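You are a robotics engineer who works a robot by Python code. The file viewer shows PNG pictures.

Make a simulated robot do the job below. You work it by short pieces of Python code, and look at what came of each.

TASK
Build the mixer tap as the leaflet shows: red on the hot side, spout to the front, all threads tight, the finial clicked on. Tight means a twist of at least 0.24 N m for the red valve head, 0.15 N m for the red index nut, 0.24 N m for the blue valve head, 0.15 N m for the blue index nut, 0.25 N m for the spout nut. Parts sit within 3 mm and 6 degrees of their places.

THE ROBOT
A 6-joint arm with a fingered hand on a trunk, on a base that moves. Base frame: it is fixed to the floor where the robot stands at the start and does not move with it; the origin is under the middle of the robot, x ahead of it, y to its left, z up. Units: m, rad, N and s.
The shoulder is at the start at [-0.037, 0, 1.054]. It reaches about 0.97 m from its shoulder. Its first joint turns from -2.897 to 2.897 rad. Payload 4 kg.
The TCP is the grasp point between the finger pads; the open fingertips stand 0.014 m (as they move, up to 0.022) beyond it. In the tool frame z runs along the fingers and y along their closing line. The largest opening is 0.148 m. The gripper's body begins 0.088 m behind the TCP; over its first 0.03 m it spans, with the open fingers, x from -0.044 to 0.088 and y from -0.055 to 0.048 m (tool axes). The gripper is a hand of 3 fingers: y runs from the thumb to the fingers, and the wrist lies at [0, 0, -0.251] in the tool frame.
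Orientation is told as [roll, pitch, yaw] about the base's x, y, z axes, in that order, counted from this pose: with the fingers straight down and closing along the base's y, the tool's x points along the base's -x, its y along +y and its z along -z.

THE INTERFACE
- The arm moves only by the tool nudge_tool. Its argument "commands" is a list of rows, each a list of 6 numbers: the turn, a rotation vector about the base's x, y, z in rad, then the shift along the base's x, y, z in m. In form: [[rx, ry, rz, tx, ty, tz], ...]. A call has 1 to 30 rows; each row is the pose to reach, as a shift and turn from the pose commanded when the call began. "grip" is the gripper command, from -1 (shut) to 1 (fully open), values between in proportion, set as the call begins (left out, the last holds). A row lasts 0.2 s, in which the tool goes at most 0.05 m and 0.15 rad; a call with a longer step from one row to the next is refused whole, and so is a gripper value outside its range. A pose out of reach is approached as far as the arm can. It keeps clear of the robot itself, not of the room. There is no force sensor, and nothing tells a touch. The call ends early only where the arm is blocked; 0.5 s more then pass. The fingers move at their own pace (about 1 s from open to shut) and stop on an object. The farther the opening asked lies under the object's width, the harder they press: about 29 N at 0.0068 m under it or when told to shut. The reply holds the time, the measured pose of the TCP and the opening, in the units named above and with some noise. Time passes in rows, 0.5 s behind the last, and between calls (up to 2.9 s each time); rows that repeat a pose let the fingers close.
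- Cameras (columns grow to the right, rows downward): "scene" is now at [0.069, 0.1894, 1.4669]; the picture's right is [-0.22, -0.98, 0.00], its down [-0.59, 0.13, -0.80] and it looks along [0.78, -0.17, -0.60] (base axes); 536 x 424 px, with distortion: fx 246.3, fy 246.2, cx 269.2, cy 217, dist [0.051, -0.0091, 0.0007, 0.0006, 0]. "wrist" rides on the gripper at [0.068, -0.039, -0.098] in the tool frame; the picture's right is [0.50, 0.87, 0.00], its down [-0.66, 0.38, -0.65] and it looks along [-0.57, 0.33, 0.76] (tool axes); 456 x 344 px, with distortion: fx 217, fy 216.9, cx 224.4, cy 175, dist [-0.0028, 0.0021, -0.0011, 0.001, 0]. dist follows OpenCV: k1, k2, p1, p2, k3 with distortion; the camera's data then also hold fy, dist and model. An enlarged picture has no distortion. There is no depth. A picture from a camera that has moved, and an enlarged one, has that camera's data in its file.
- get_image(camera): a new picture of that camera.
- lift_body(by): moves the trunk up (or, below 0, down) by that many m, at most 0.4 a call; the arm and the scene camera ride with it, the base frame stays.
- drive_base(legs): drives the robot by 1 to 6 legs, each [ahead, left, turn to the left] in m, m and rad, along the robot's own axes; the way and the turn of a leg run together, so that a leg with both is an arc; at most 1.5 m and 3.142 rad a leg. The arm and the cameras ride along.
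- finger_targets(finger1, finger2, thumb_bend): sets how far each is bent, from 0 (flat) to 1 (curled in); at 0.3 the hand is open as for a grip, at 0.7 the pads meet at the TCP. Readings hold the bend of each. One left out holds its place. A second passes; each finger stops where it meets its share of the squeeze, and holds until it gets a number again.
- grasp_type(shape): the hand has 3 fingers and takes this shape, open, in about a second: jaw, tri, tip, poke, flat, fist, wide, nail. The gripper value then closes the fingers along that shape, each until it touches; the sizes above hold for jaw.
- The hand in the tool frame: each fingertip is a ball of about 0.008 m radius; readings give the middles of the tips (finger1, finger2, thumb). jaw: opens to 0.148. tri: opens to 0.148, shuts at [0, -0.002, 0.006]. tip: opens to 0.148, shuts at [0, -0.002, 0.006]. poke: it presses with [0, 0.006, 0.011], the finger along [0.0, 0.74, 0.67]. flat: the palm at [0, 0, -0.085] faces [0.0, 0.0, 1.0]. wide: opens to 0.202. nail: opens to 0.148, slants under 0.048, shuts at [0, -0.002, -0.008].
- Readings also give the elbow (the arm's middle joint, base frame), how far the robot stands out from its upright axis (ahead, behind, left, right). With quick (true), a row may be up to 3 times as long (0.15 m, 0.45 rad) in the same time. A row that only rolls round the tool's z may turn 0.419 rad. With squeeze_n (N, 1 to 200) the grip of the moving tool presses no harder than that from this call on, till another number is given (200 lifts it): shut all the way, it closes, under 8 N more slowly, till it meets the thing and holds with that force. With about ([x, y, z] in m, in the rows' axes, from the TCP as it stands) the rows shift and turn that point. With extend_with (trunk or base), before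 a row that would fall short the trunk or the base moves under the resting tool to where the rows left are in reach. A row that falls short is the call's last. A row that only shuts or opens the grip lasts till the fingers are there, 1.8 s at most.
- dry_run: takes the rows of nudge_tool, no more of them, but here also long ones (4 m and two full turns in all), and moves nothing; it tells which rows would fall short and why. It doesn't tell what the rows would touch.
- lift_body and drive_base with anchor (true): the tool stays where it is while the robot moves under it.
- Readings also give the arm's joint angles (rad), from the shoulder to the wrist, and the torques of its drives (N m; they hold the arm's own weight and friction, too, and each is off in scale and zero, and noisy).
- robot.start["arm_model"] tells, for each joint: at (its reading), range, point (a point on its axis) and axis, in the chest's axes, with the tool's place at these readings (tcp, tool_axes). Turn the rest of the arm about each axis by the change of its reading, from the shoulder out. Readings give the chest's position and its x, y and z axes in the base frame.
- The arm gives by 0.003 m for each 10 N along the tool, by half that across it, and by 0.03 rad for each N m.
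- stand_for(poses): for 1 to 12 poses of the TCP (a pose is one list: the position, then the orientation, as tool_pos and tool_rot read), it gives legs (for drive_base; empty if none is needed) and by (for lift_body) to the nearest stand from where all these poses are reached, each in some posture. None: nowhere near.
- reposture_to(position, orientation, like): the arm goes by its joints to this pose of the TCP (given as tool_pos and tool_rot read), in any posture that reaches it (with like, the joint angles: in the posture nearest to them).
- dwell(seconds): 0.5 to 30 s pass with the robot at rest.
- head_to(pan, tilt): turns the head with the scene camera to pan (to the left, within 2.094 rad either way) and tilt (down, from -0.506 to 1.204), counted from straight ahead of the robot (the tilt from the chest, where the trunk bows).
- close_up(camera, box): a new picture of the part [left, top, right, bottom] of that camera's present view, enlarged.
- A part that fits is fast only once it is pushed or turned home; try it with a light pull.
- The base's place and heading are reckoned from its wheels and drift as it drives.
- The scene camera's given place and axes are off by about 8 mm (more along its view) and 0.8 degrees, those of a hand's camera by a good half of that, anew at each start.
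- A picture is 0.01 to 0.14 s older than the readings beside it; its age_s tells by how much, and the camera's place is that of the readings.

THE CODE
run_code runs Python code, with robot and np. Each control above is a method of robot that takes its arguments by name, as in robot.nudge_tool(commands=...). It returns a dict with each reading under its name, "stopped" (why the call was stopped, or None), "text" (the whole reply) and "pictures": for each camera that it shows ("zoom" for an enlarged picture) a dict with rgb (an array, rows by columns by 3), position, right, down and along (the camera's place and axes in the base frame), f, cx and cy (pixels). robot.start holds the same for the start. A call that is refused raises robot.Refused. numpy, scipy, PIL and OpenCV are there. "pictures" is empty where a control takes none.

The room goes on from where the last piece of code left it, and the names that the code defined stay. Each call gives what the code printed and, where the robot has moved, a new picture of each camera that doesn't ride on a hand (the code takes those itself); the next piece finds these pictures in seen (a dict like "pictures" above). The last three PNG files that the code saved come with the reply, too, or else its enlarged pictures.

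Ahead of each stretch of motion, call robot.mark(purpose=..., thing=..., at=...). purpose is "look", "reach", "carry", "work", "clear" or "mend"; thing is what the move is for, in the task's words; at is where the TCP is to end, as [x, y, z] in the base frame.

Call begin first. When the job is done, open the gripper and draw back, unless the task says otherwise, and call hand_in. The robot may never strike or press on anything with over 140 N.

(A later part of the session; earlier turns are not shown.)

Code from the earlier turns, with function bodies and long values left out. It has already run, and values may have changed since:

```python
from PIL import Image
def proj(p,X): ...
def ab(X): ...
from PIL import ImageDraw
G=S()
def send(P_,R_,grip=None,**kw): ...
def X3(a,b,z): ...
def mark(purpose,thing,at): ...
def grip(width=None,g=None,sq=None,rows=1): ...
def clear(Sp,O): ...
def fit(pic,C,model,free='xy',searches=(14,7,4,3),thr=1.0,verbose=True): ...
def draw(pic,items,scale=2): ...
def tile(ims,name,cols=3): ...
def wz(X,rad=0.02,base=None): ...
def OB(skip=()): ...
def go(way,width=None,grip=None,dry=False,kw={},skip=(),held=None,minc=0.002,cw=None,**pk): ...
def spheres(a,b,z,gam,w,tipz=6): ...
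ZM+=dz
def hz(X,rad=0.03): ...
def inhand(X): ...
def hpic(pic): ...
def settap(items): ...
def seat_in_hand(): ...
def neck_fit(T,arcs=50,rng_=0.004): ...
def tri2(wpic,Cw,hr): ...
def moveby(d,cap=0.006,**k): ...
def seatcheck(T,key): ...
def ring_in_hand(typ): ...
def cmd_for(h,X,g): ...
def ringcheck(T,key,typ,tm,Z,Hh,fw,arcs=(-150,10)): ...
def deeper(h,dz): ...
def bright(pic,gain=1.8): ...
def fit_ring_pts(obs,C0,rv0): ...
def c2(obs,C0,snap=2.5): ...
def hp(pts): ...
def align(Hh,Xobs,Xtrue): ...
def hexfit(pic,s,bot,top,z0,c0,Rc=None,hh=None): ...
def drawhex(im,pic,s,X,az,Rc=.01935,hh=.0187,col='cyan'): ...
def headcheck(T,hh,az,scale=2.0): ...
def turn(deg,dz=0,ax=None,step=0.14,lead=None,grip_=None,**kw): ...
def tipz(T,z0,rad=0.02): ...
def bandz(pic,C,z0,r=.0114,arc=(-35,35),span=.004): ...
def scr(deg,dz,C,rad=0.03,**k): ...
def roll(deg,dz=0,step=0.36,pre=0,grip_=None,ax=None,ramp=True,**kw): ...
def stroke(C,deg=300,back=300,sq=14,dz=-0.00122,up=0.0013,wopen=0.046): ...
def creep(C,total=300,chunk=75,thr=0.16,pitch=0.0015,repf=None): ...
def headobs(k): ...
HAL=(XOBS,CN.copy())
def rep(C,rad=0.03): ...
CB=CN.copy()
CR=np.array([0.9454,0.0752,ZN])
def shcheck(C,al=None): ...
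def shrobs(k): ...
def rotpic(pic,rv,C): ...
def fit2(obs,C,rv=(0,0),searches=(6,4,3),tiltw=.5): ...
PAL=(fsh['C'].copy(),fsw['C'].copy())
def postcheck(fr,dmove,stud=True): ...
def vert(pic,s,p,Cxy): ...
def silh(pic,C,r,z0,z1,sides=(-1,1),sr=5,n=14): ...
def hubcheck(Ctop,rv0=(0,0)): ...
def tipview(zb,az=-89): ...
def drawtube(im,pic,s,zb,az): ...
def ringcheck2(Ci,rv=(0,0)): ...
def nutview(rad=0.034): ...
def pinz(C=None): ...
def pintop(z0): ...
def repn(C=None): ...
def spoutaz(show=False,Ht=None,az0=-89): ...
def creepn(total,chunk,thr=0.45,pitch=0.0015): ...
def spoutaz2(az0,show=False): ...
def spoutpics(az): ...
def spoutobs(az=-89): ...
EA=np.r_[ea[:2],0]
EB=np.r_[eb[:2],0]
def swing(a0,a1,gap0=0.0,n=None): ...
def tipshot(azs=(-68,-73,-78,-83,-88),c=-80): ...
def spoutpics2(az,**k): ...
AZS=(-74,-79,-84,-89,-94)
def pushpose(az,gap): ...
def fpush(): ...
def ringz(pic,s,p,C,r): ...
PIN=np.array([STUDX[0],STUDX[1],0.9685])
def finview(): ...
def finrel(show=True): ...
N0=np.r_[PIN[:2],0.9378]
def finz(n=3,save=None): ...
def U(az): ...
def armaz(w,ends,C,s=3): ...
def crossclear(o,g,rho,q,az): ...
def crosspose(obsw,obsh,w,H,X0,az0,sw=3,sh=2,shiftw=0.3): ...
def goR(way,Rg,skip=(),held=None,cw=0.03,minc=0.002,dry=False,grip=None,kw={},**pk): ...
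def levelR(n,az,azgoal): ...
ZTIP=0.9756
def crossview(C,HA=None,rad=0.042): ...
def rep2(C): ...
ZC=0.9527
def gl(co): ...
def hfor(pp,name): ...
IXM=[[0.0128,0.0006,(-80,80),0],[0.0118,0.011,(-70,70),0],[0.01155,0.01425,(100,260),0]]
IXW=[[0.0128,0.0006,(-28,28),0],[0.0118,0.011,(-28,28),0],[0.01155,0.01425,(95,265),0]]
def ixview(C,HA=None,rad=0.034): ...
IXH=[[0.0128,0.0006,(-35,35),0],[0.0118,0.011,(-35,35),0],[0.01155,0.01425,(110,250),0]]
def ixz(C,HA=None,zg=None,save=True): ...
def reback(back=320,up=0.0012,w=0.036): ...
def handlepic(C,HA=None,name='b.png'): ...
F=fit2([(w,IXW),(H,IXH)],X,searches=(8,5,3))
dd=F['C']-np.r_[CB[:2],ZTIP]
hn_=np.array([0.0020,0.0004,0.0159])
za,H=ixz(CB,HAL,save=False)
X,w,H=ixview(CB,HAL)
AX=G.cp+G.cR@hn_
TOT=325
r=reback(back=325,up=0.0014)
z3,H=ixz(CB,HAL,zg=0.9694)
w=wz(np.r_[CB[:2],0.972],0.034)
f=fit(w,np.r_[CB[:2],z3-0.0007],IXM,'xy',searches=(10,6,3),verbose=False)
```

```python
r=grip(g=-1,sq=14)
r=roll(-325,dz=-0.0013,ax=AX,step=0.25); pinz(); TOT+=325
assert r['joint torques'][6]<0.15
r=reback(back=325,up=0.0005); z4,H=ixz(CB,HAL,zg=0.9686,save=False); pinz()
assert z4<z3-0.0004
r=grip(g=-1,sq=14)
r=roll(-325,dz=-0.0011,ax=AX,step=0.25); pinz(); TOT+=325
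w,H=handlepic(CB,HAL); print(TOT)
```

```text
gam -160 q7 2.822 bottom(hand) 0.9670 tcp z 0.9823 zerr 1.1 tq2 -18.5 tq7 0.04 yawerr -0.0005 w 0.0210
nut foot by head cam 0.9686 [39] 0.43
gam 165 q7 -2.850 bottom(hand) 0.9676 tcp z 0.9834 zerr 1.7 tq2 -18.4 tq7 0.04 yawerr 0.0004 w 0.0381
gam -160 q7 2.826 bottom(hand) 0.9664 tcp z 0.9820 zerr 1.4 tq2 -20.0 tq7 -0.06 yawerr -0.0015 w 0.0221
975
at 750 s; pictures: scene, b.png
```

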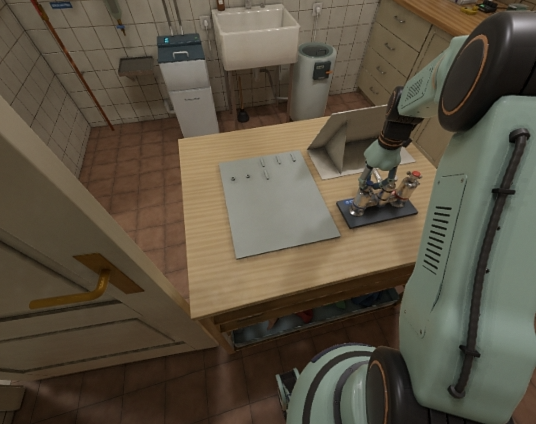

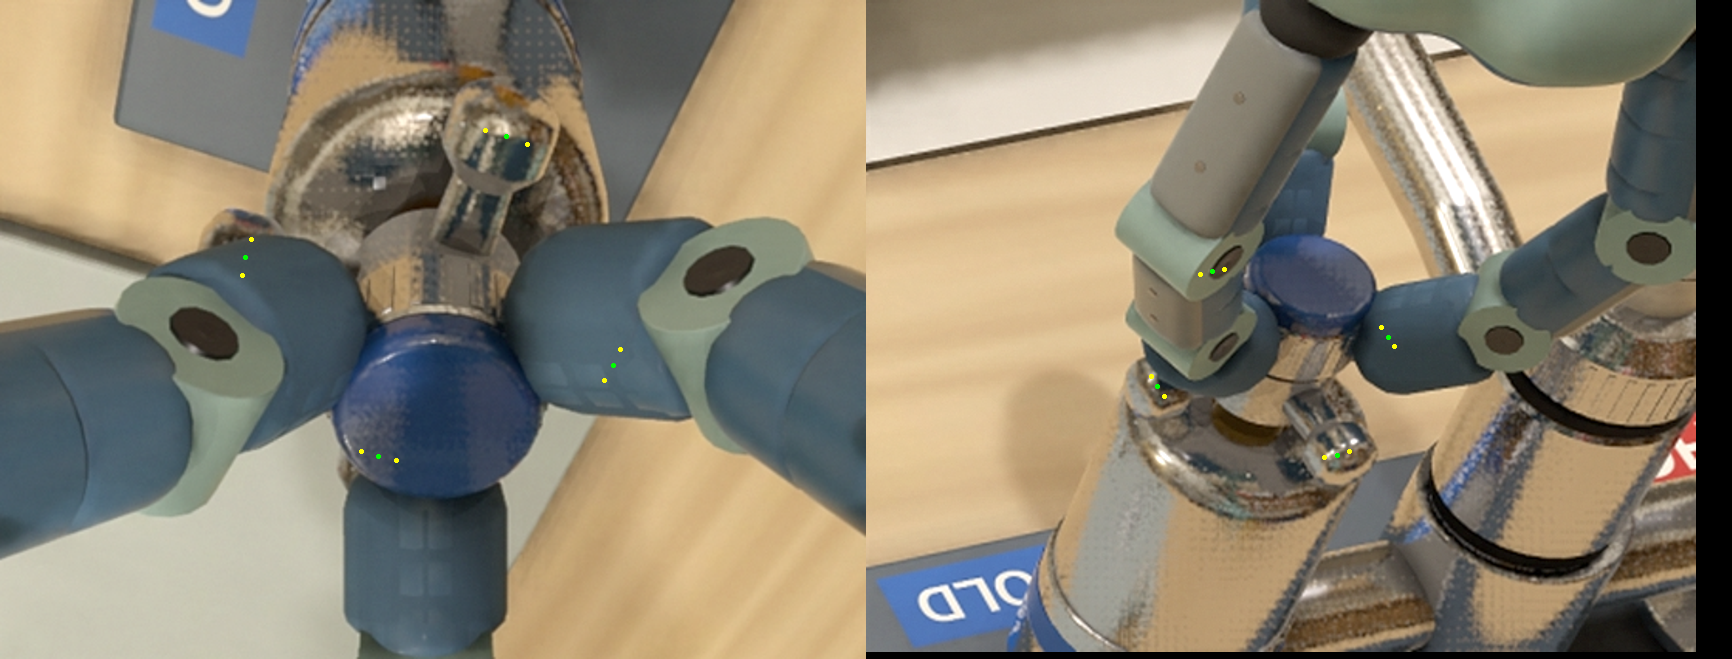

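```python
r=reback(back=240,up=0.0010)
r=grip(g=-1,sq=22); pinz()
r=roll(-115,dz=-0.0005,ax=AX,step=0.2); pinz(); TOT+=115
for i in range(5):
    if r['joint torques'][6]>0.15: break
    r=roll(-20,dz=-0.0001,ax=AX,step=0.18,ramp=False); pinz(); TOT+=20
w,H=handlepic(CB,HAL); print(TOT)
```

```text
gam 80 q7 -1.368 bottom(hand) 0.9664 tcp z 0.9818 zerr 0.2 tq2 -20.5 tq7 -0.03 yawerr -0.0003 w 0.0229
gam -35 q7 0.634 bottom(hand) 0.9668 tcp z 0.9831 zerr 2.0 tq2 -20.7 tq7 -0.02 yawerr 0.0028 w 0.0219
gam -55 q7 0.986 bottom(hand) 0.9668 tcp z 0.9822 zerr 1.2 tq2 -19.7 tq7 0.05 yawerr 0.0019 w 0.0218
gam -75 q7 1.328 bottom(hand) 0.9665 tcp z 0.9821 zerr 1.2 tq2 -20.2 tq7 0.09 yawerr 0.0040 w 0.0214
gam -95 q7 1.684 bottom(hand) 0.9662 tcp z 0.9823 zerr 1.5 tq2 -21.7 tq7 0.24 yawerr 0.0020 w 0.0215
1150
at 762 s; pictures: scene, b.png
```

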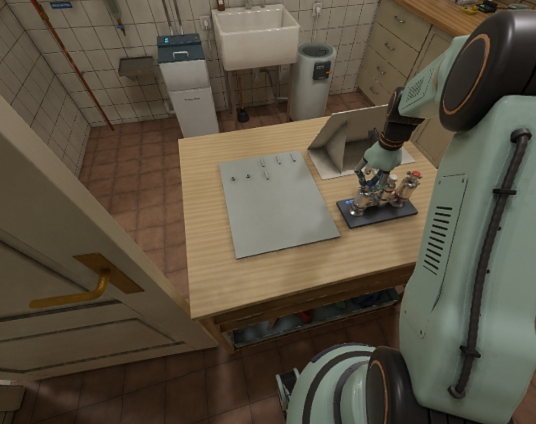

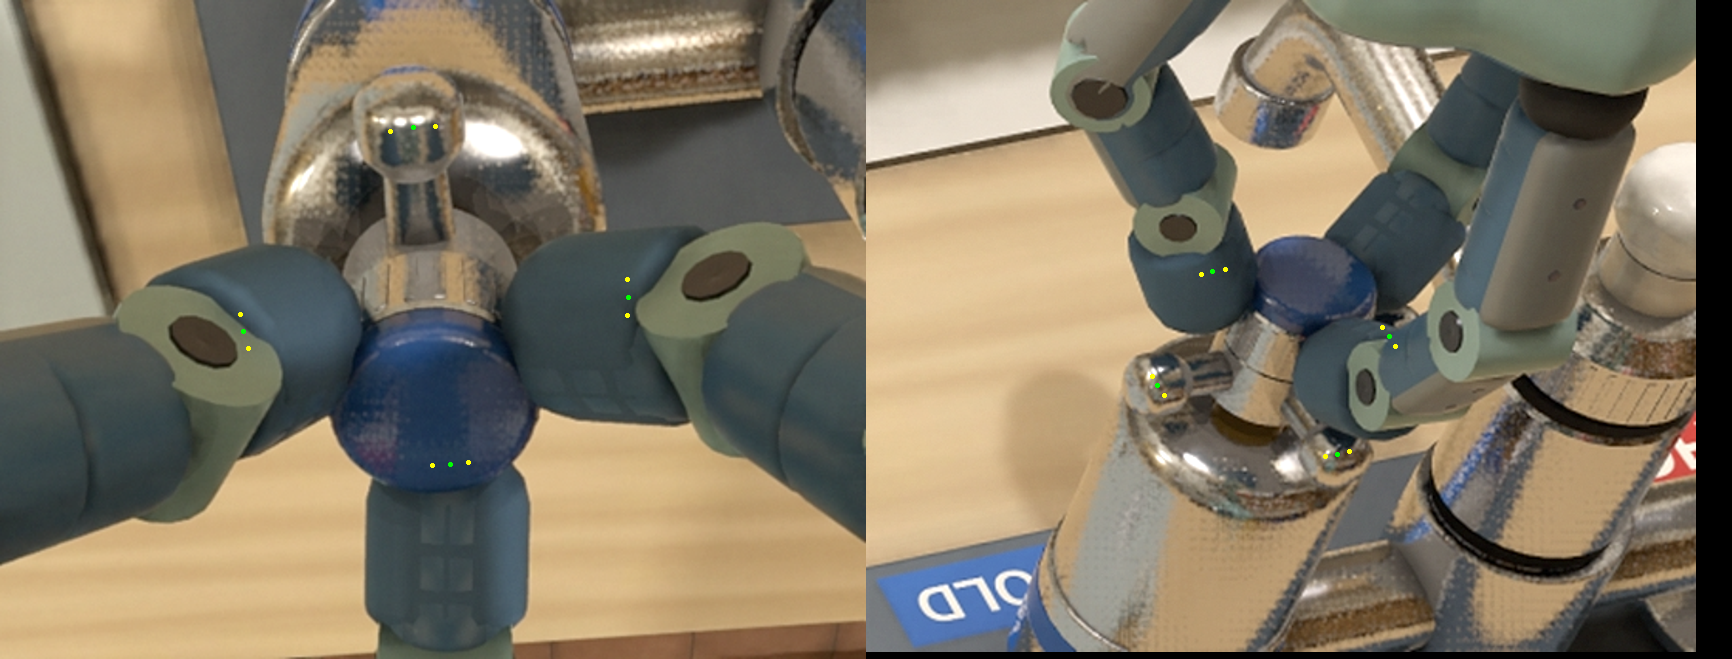

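```python
r=roll(-12,dz=0,ax=AX,step=0.22,ramp=False); pinz(); TOT+=12
w,H=handlepic(CB,HAL); print(TOT)
```

```text
gam -107 q7 1.892 bottom(hand) 0.9660 tcp z 0.9822 zerr 1.4 tq2 -21.5 tq7 0.28 yawerr 0.0035 w 0.0215
1162
at 762 s; pictures: scene, b.png
```

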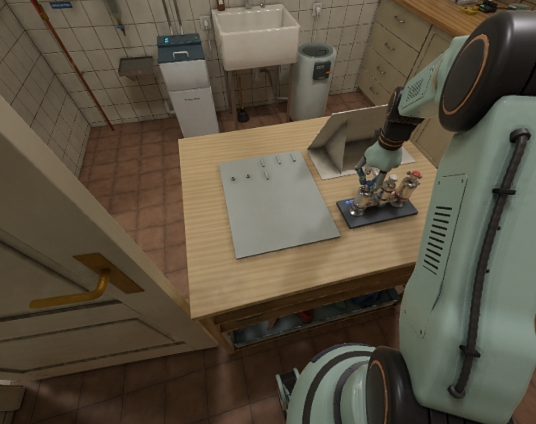

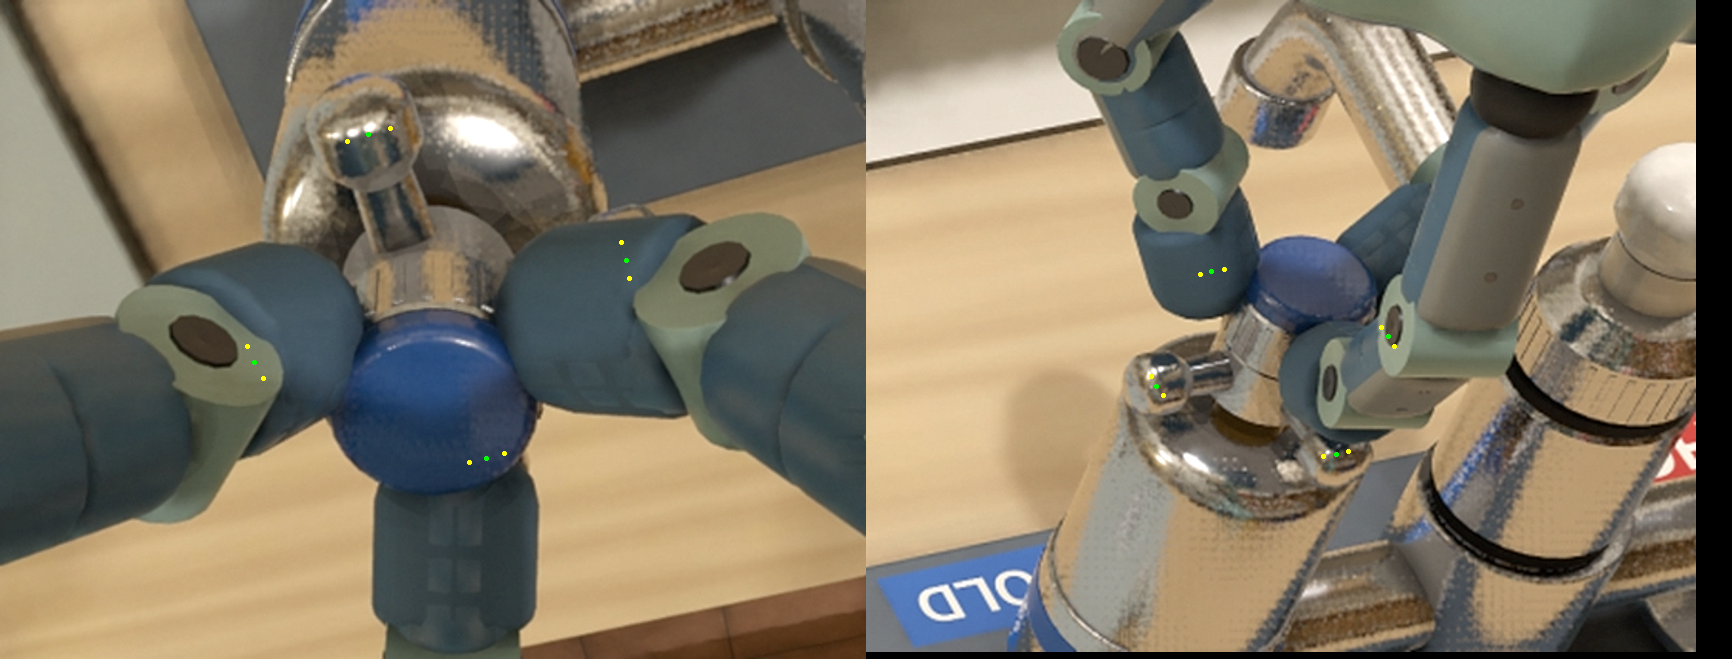

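```python
r=roll(-8,dz=0,ax=AX,step=0.22,ramp=False); pinz(); TOT+=8
w,H=handlepic(CB,HAL); print(TOT)
```

```text
gam -115 q7 2.025 bottom(hand) 0.9665 tcp z 0.9819 zerr 1.1 tq2 -21.2 tq7 0.32 yawerr 0.0091 w 0.0215
1170
at 763 s; pictures: scene, b.png
```

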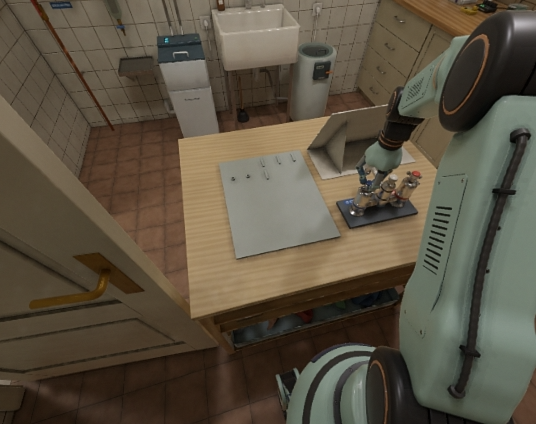

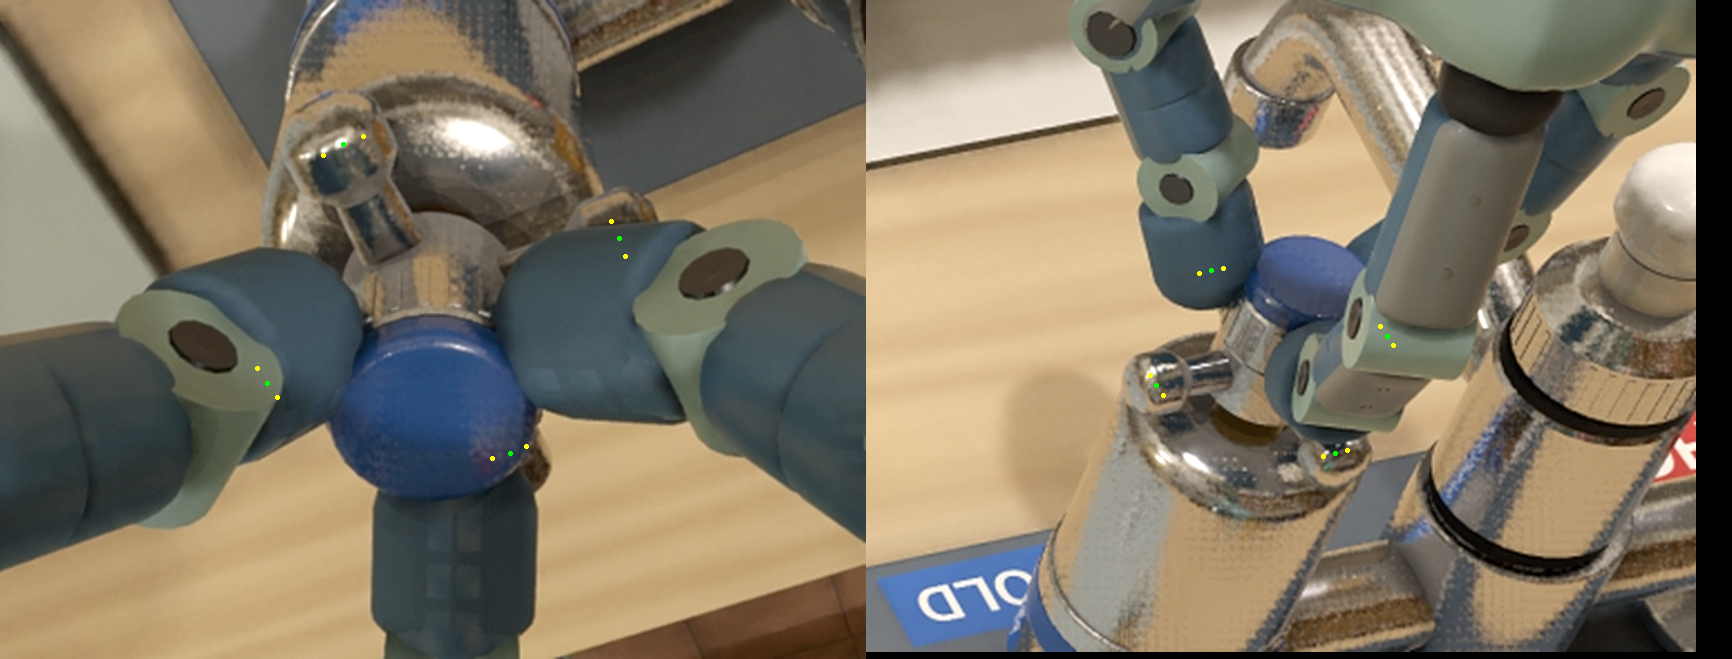

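```python
Tend=X3(0.43,0.64,1.16)
mark('clear','blue index nut',Tend)
r=grip(width=0.04,sq=29)
r=go([([G.cp[0],G.cp[1],1.03],0.02)],cw=0.04,skip=('tapblue','cross_cold'),vend=0.02)
r=go([([G.cp[0],G.cp[1],1.08],0.035),(Tend,0.04)],grip=1.0,cw=0.148,skip=('tapblue','cross_cold'),vstart=0.02)
print(r['text'])
H=hpic(hz(X3(0.351,0.59,0.92),0.12)); Image.fromarray(bright(H,1.3)['rgb']).resize((1340,1055),Image.BICUBIC).save('a.png')
w=wz(X3(0.351,0.59,0.94),0.11); Image.fromarray(bright(w,1.3)['rgb']).resize((1368,1032),Image.BICUBIC).save('b.png')
```

```text
rows 3 clear 13.0 mm ('finial_on', 0) 
rows 6 clear 32.0 mm ('finial_on', 0) 
clock: 767.1
tool_pos: [1.0528, -0.0481, 1.1611]
tool_rot: [-0.006, -0.001, -0.451]
width: 0.1475
shape: jaw
bend: [0.3, 0.3, 0.3]
fingertips: [[0.071, 0.0414, 0.0058], [-0.0711, 0.0409, 0.0059], [0.0, -0.0819, 0.0048]]
joint angles: [0.504, 0.356, 0.0, 1.45, 0.049, 1.257, 2.007]
joint torques: [0.65, -15.78, 0.02, -7.32, 0.05, 0.09, 0.05]
elbow: [1.395, -0.0511, 1.4843]
joints allow a turn about the tool's z of: [0.873, -4.887]
trunk travel left (down, up): [-0.306, 0.011]
robot x, y, heading: [1.574, -0.0392, -2.633]
stands out: [0.56, 0.26, 0.349, 0.338]
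chest position: [1.6123, -0.0208, 1.1618]
chest axes: [[-0.8721, -0.4814, -0.0882], [0.4833, -0.8755, -0.0001], [-0.0772, -0.0427, 0.9961]]
head pan, tilt: [-0.25, 0.949]
Traceback (most recent call last):
  File "code352", line 8, in <module>
    w=wz(X3(0.351,0.59,0.94),0.11); Image.fromarray(bright(w,1.3)['rgb']).resize((1368,1032),Image.BICUBIC).save('b.png')
                                                    ~~~~~~^^^^^^^
  File "code109", line 5, in bright
    o=dict(pic); o['rgb']=(255*(np.asarray(pic['rgb'])/255.*gain).clip(0,1)**0.85).astype(np.uint8); return o
TypeError: 'NoneType' object is not iterable
at 767 s; pictures: scene, a.png
```

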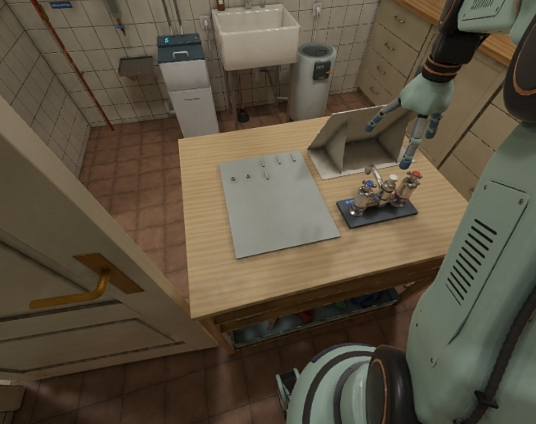

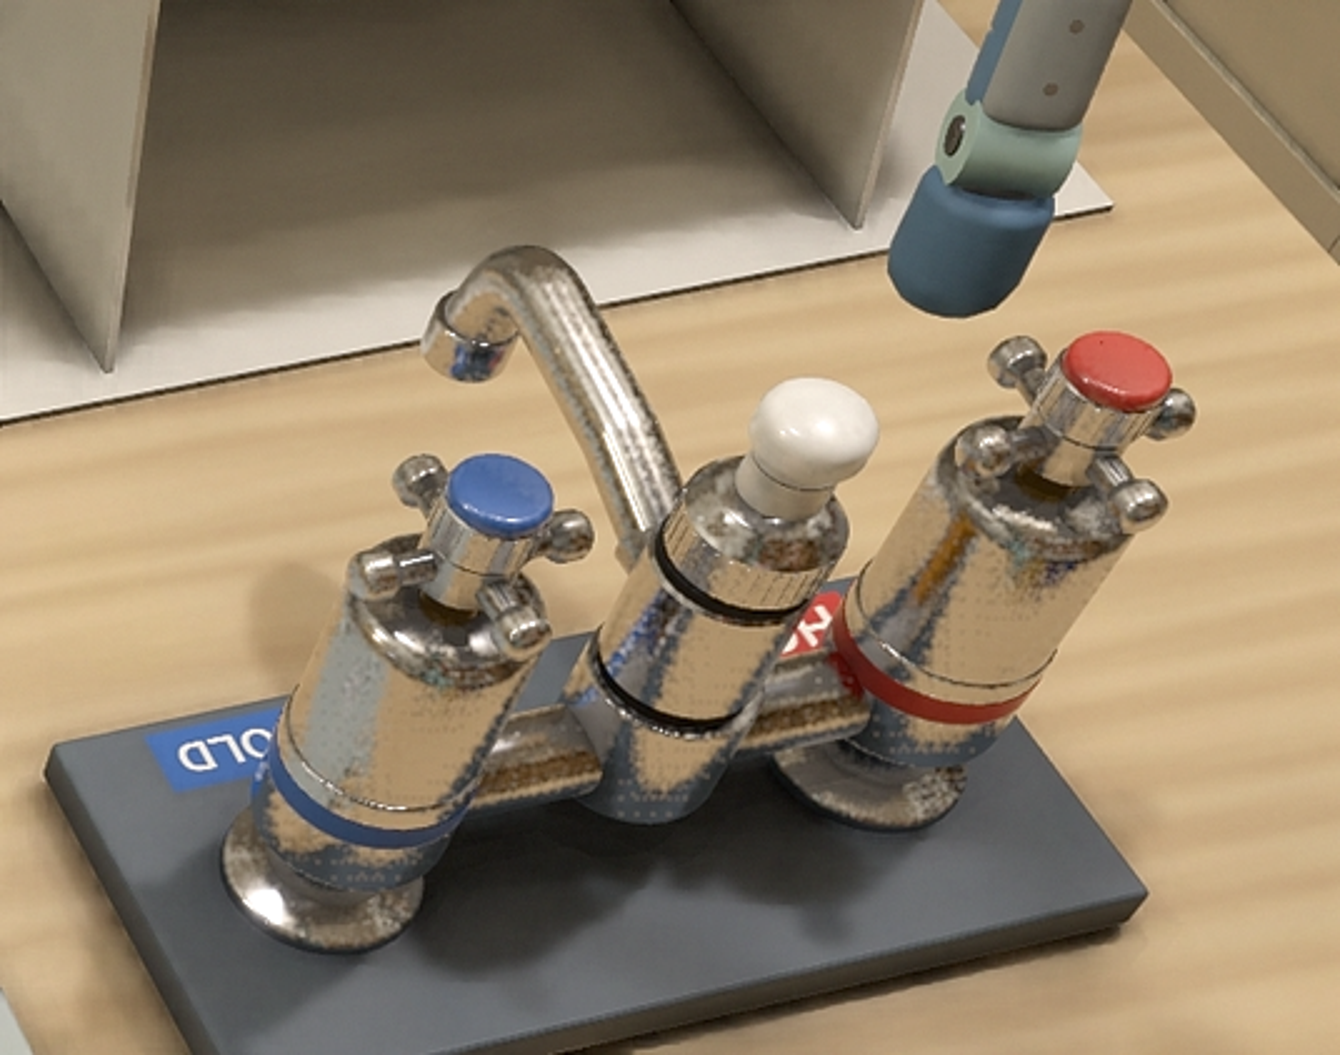

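```python
H=align(hpic(hz(np.r_[PIN[:2],0.96],0.018)),*PAL)
fh=fit(H,N0,[[0.0187,0.0135,(-110,110),0]],'xy',searches=(5,3,3),verbose=False); H['position']=H['position']-(fh['C']-N0)
bb=fit(H,np.r_[PIN[:2],0.9602],[[0.0102,0,(-80,40),0]],'xy',searches=(7,4,3),verbose=False)
dv=bb['C']-H['position']; tt=np.dot(PIN[:2]-H['position'][:2],dv[:2])/np.dot(dv[:2],dv[:2]); print('finial foot (home -8.56, catch -7.06):',((H['position']+tt*dv)[2]-PIN[2])*1e3)
ixz(CR,None,zg=0.9666,save=False); ixz(CB,HAL,zg=0.967,save=False)
def hd(C,HA):
    p=hpic(hz(np.r_[C[:2],0.962],0.02))
    if HA is not None: p=align(p,*HA)
    im=draw(bright(p,1.3),[],1.5); d_=ImageDraw.Draw(im)
    for k in range(4):
        for da,col in ((0,'lime'),(-6,'yellow'),(6,'yellow')):
            u=U(1+90*k+da); q=(proj(p,(np.r_[C[:2],ZC+0.0065]+0.0245*(u[0]*EA+u[1]*EB))[None])[0]+.5)*1.5-.5
            d_.ellipse([q[0]-2,q[1]-2,q[0]+2,q[1]+2],fill=col)
    return im
Hm=hpic(hz(X3(0.74,0.36,ZM),0.12))
tile([hd(CB,HAL),hd(CR,None),draw(bright(Hm,1.2),[],1.5),draw(bright(H,1.3),[],1.5)],'b.png',2)
tipshot(AZS)
```

```text
finial foot (home -8.56, catch -7.06): -8.573361794030454
nut foot by head cam 0.9669 [40] 0.23
nut foot by head cam 0.9674 [40] 0.17
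at 767 s; pictures: b.png
```

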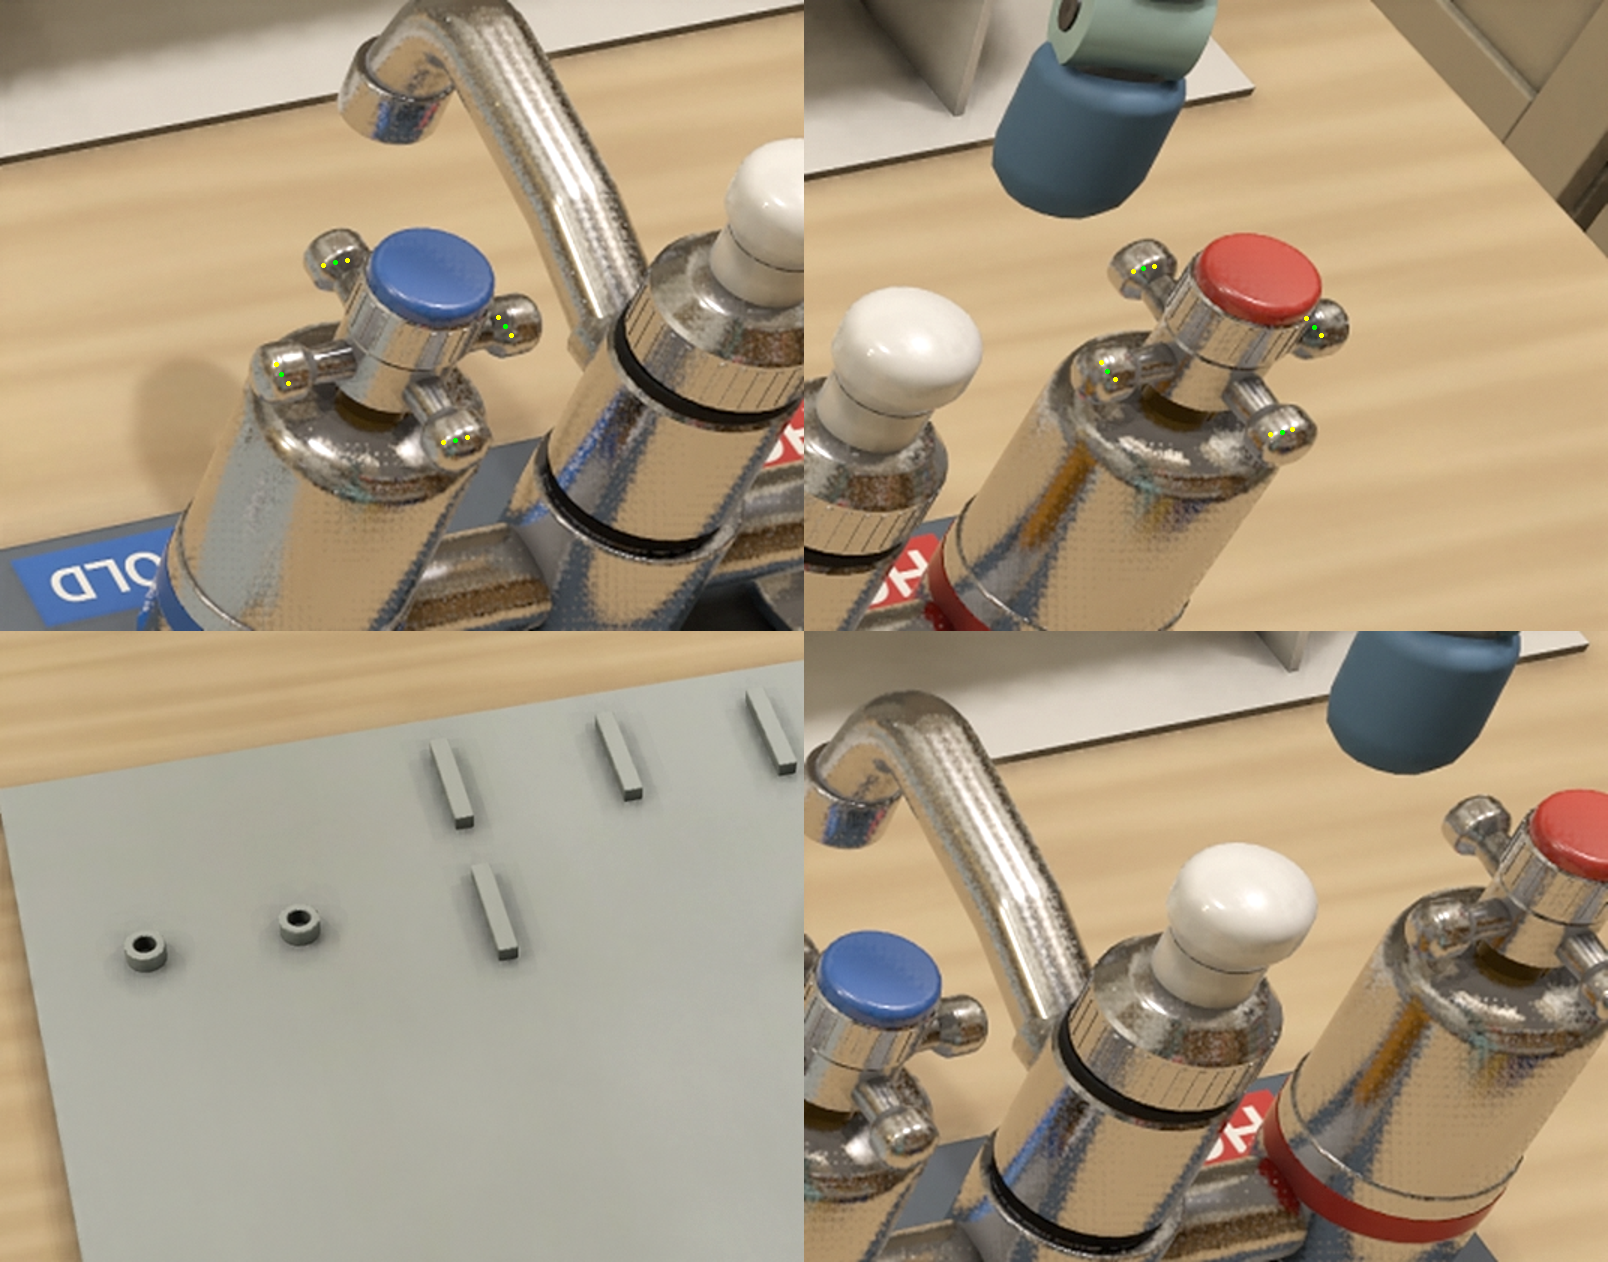

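```python
tipshot((-83,-89,-95),c=-89).resize((1340,1055),Image.BICUBIC).save('a.png')
```

```text
at 767 s; pictures: a.png
```

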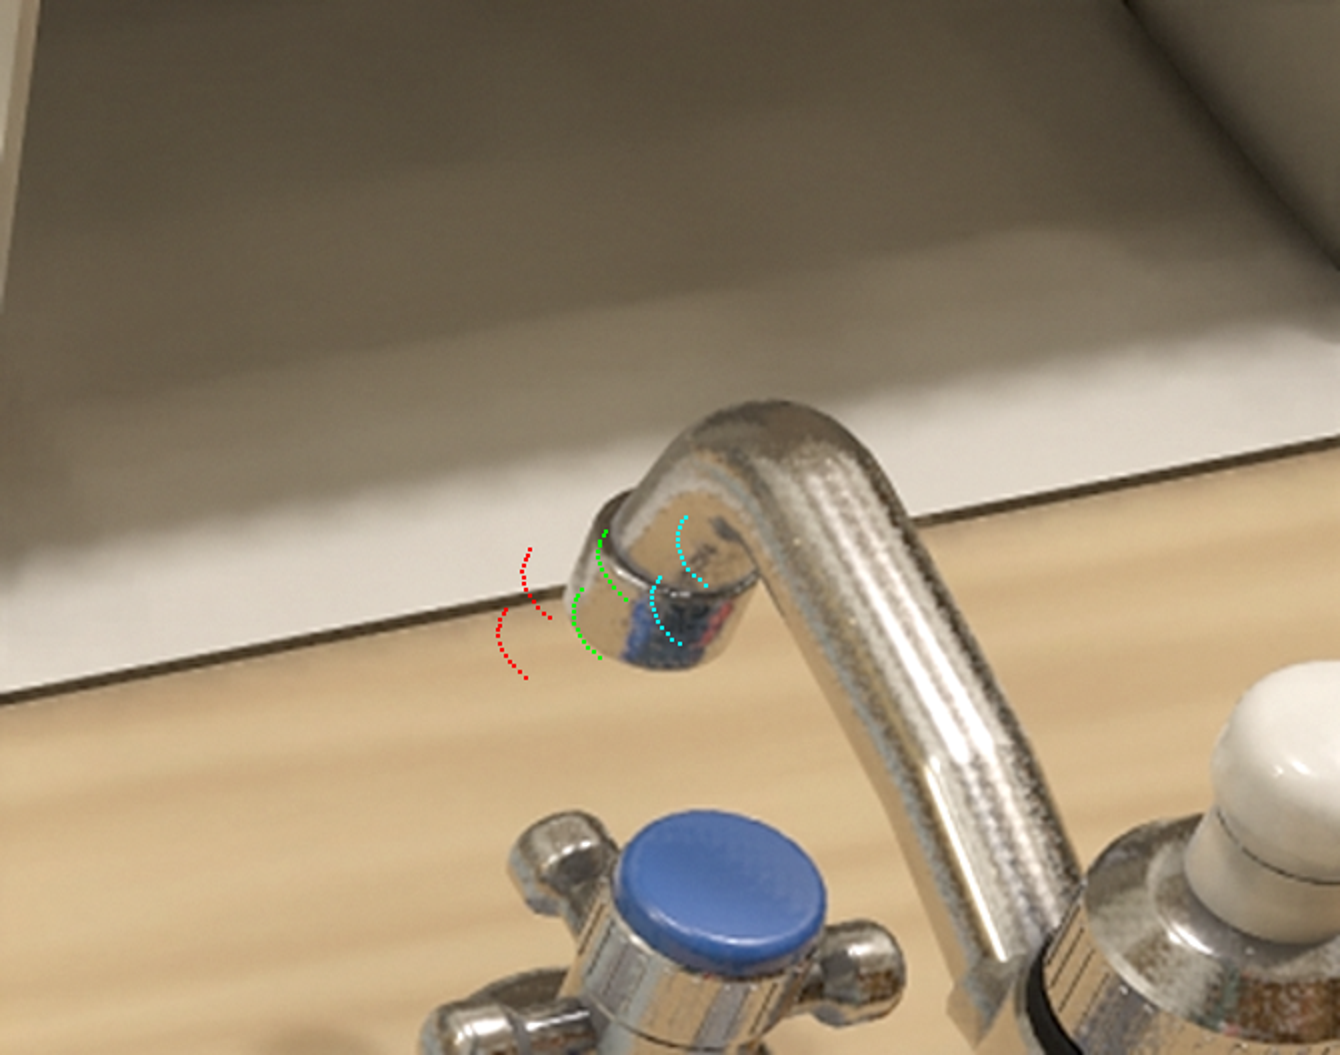

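Request:
hand_in()

```text
Handed in.
```

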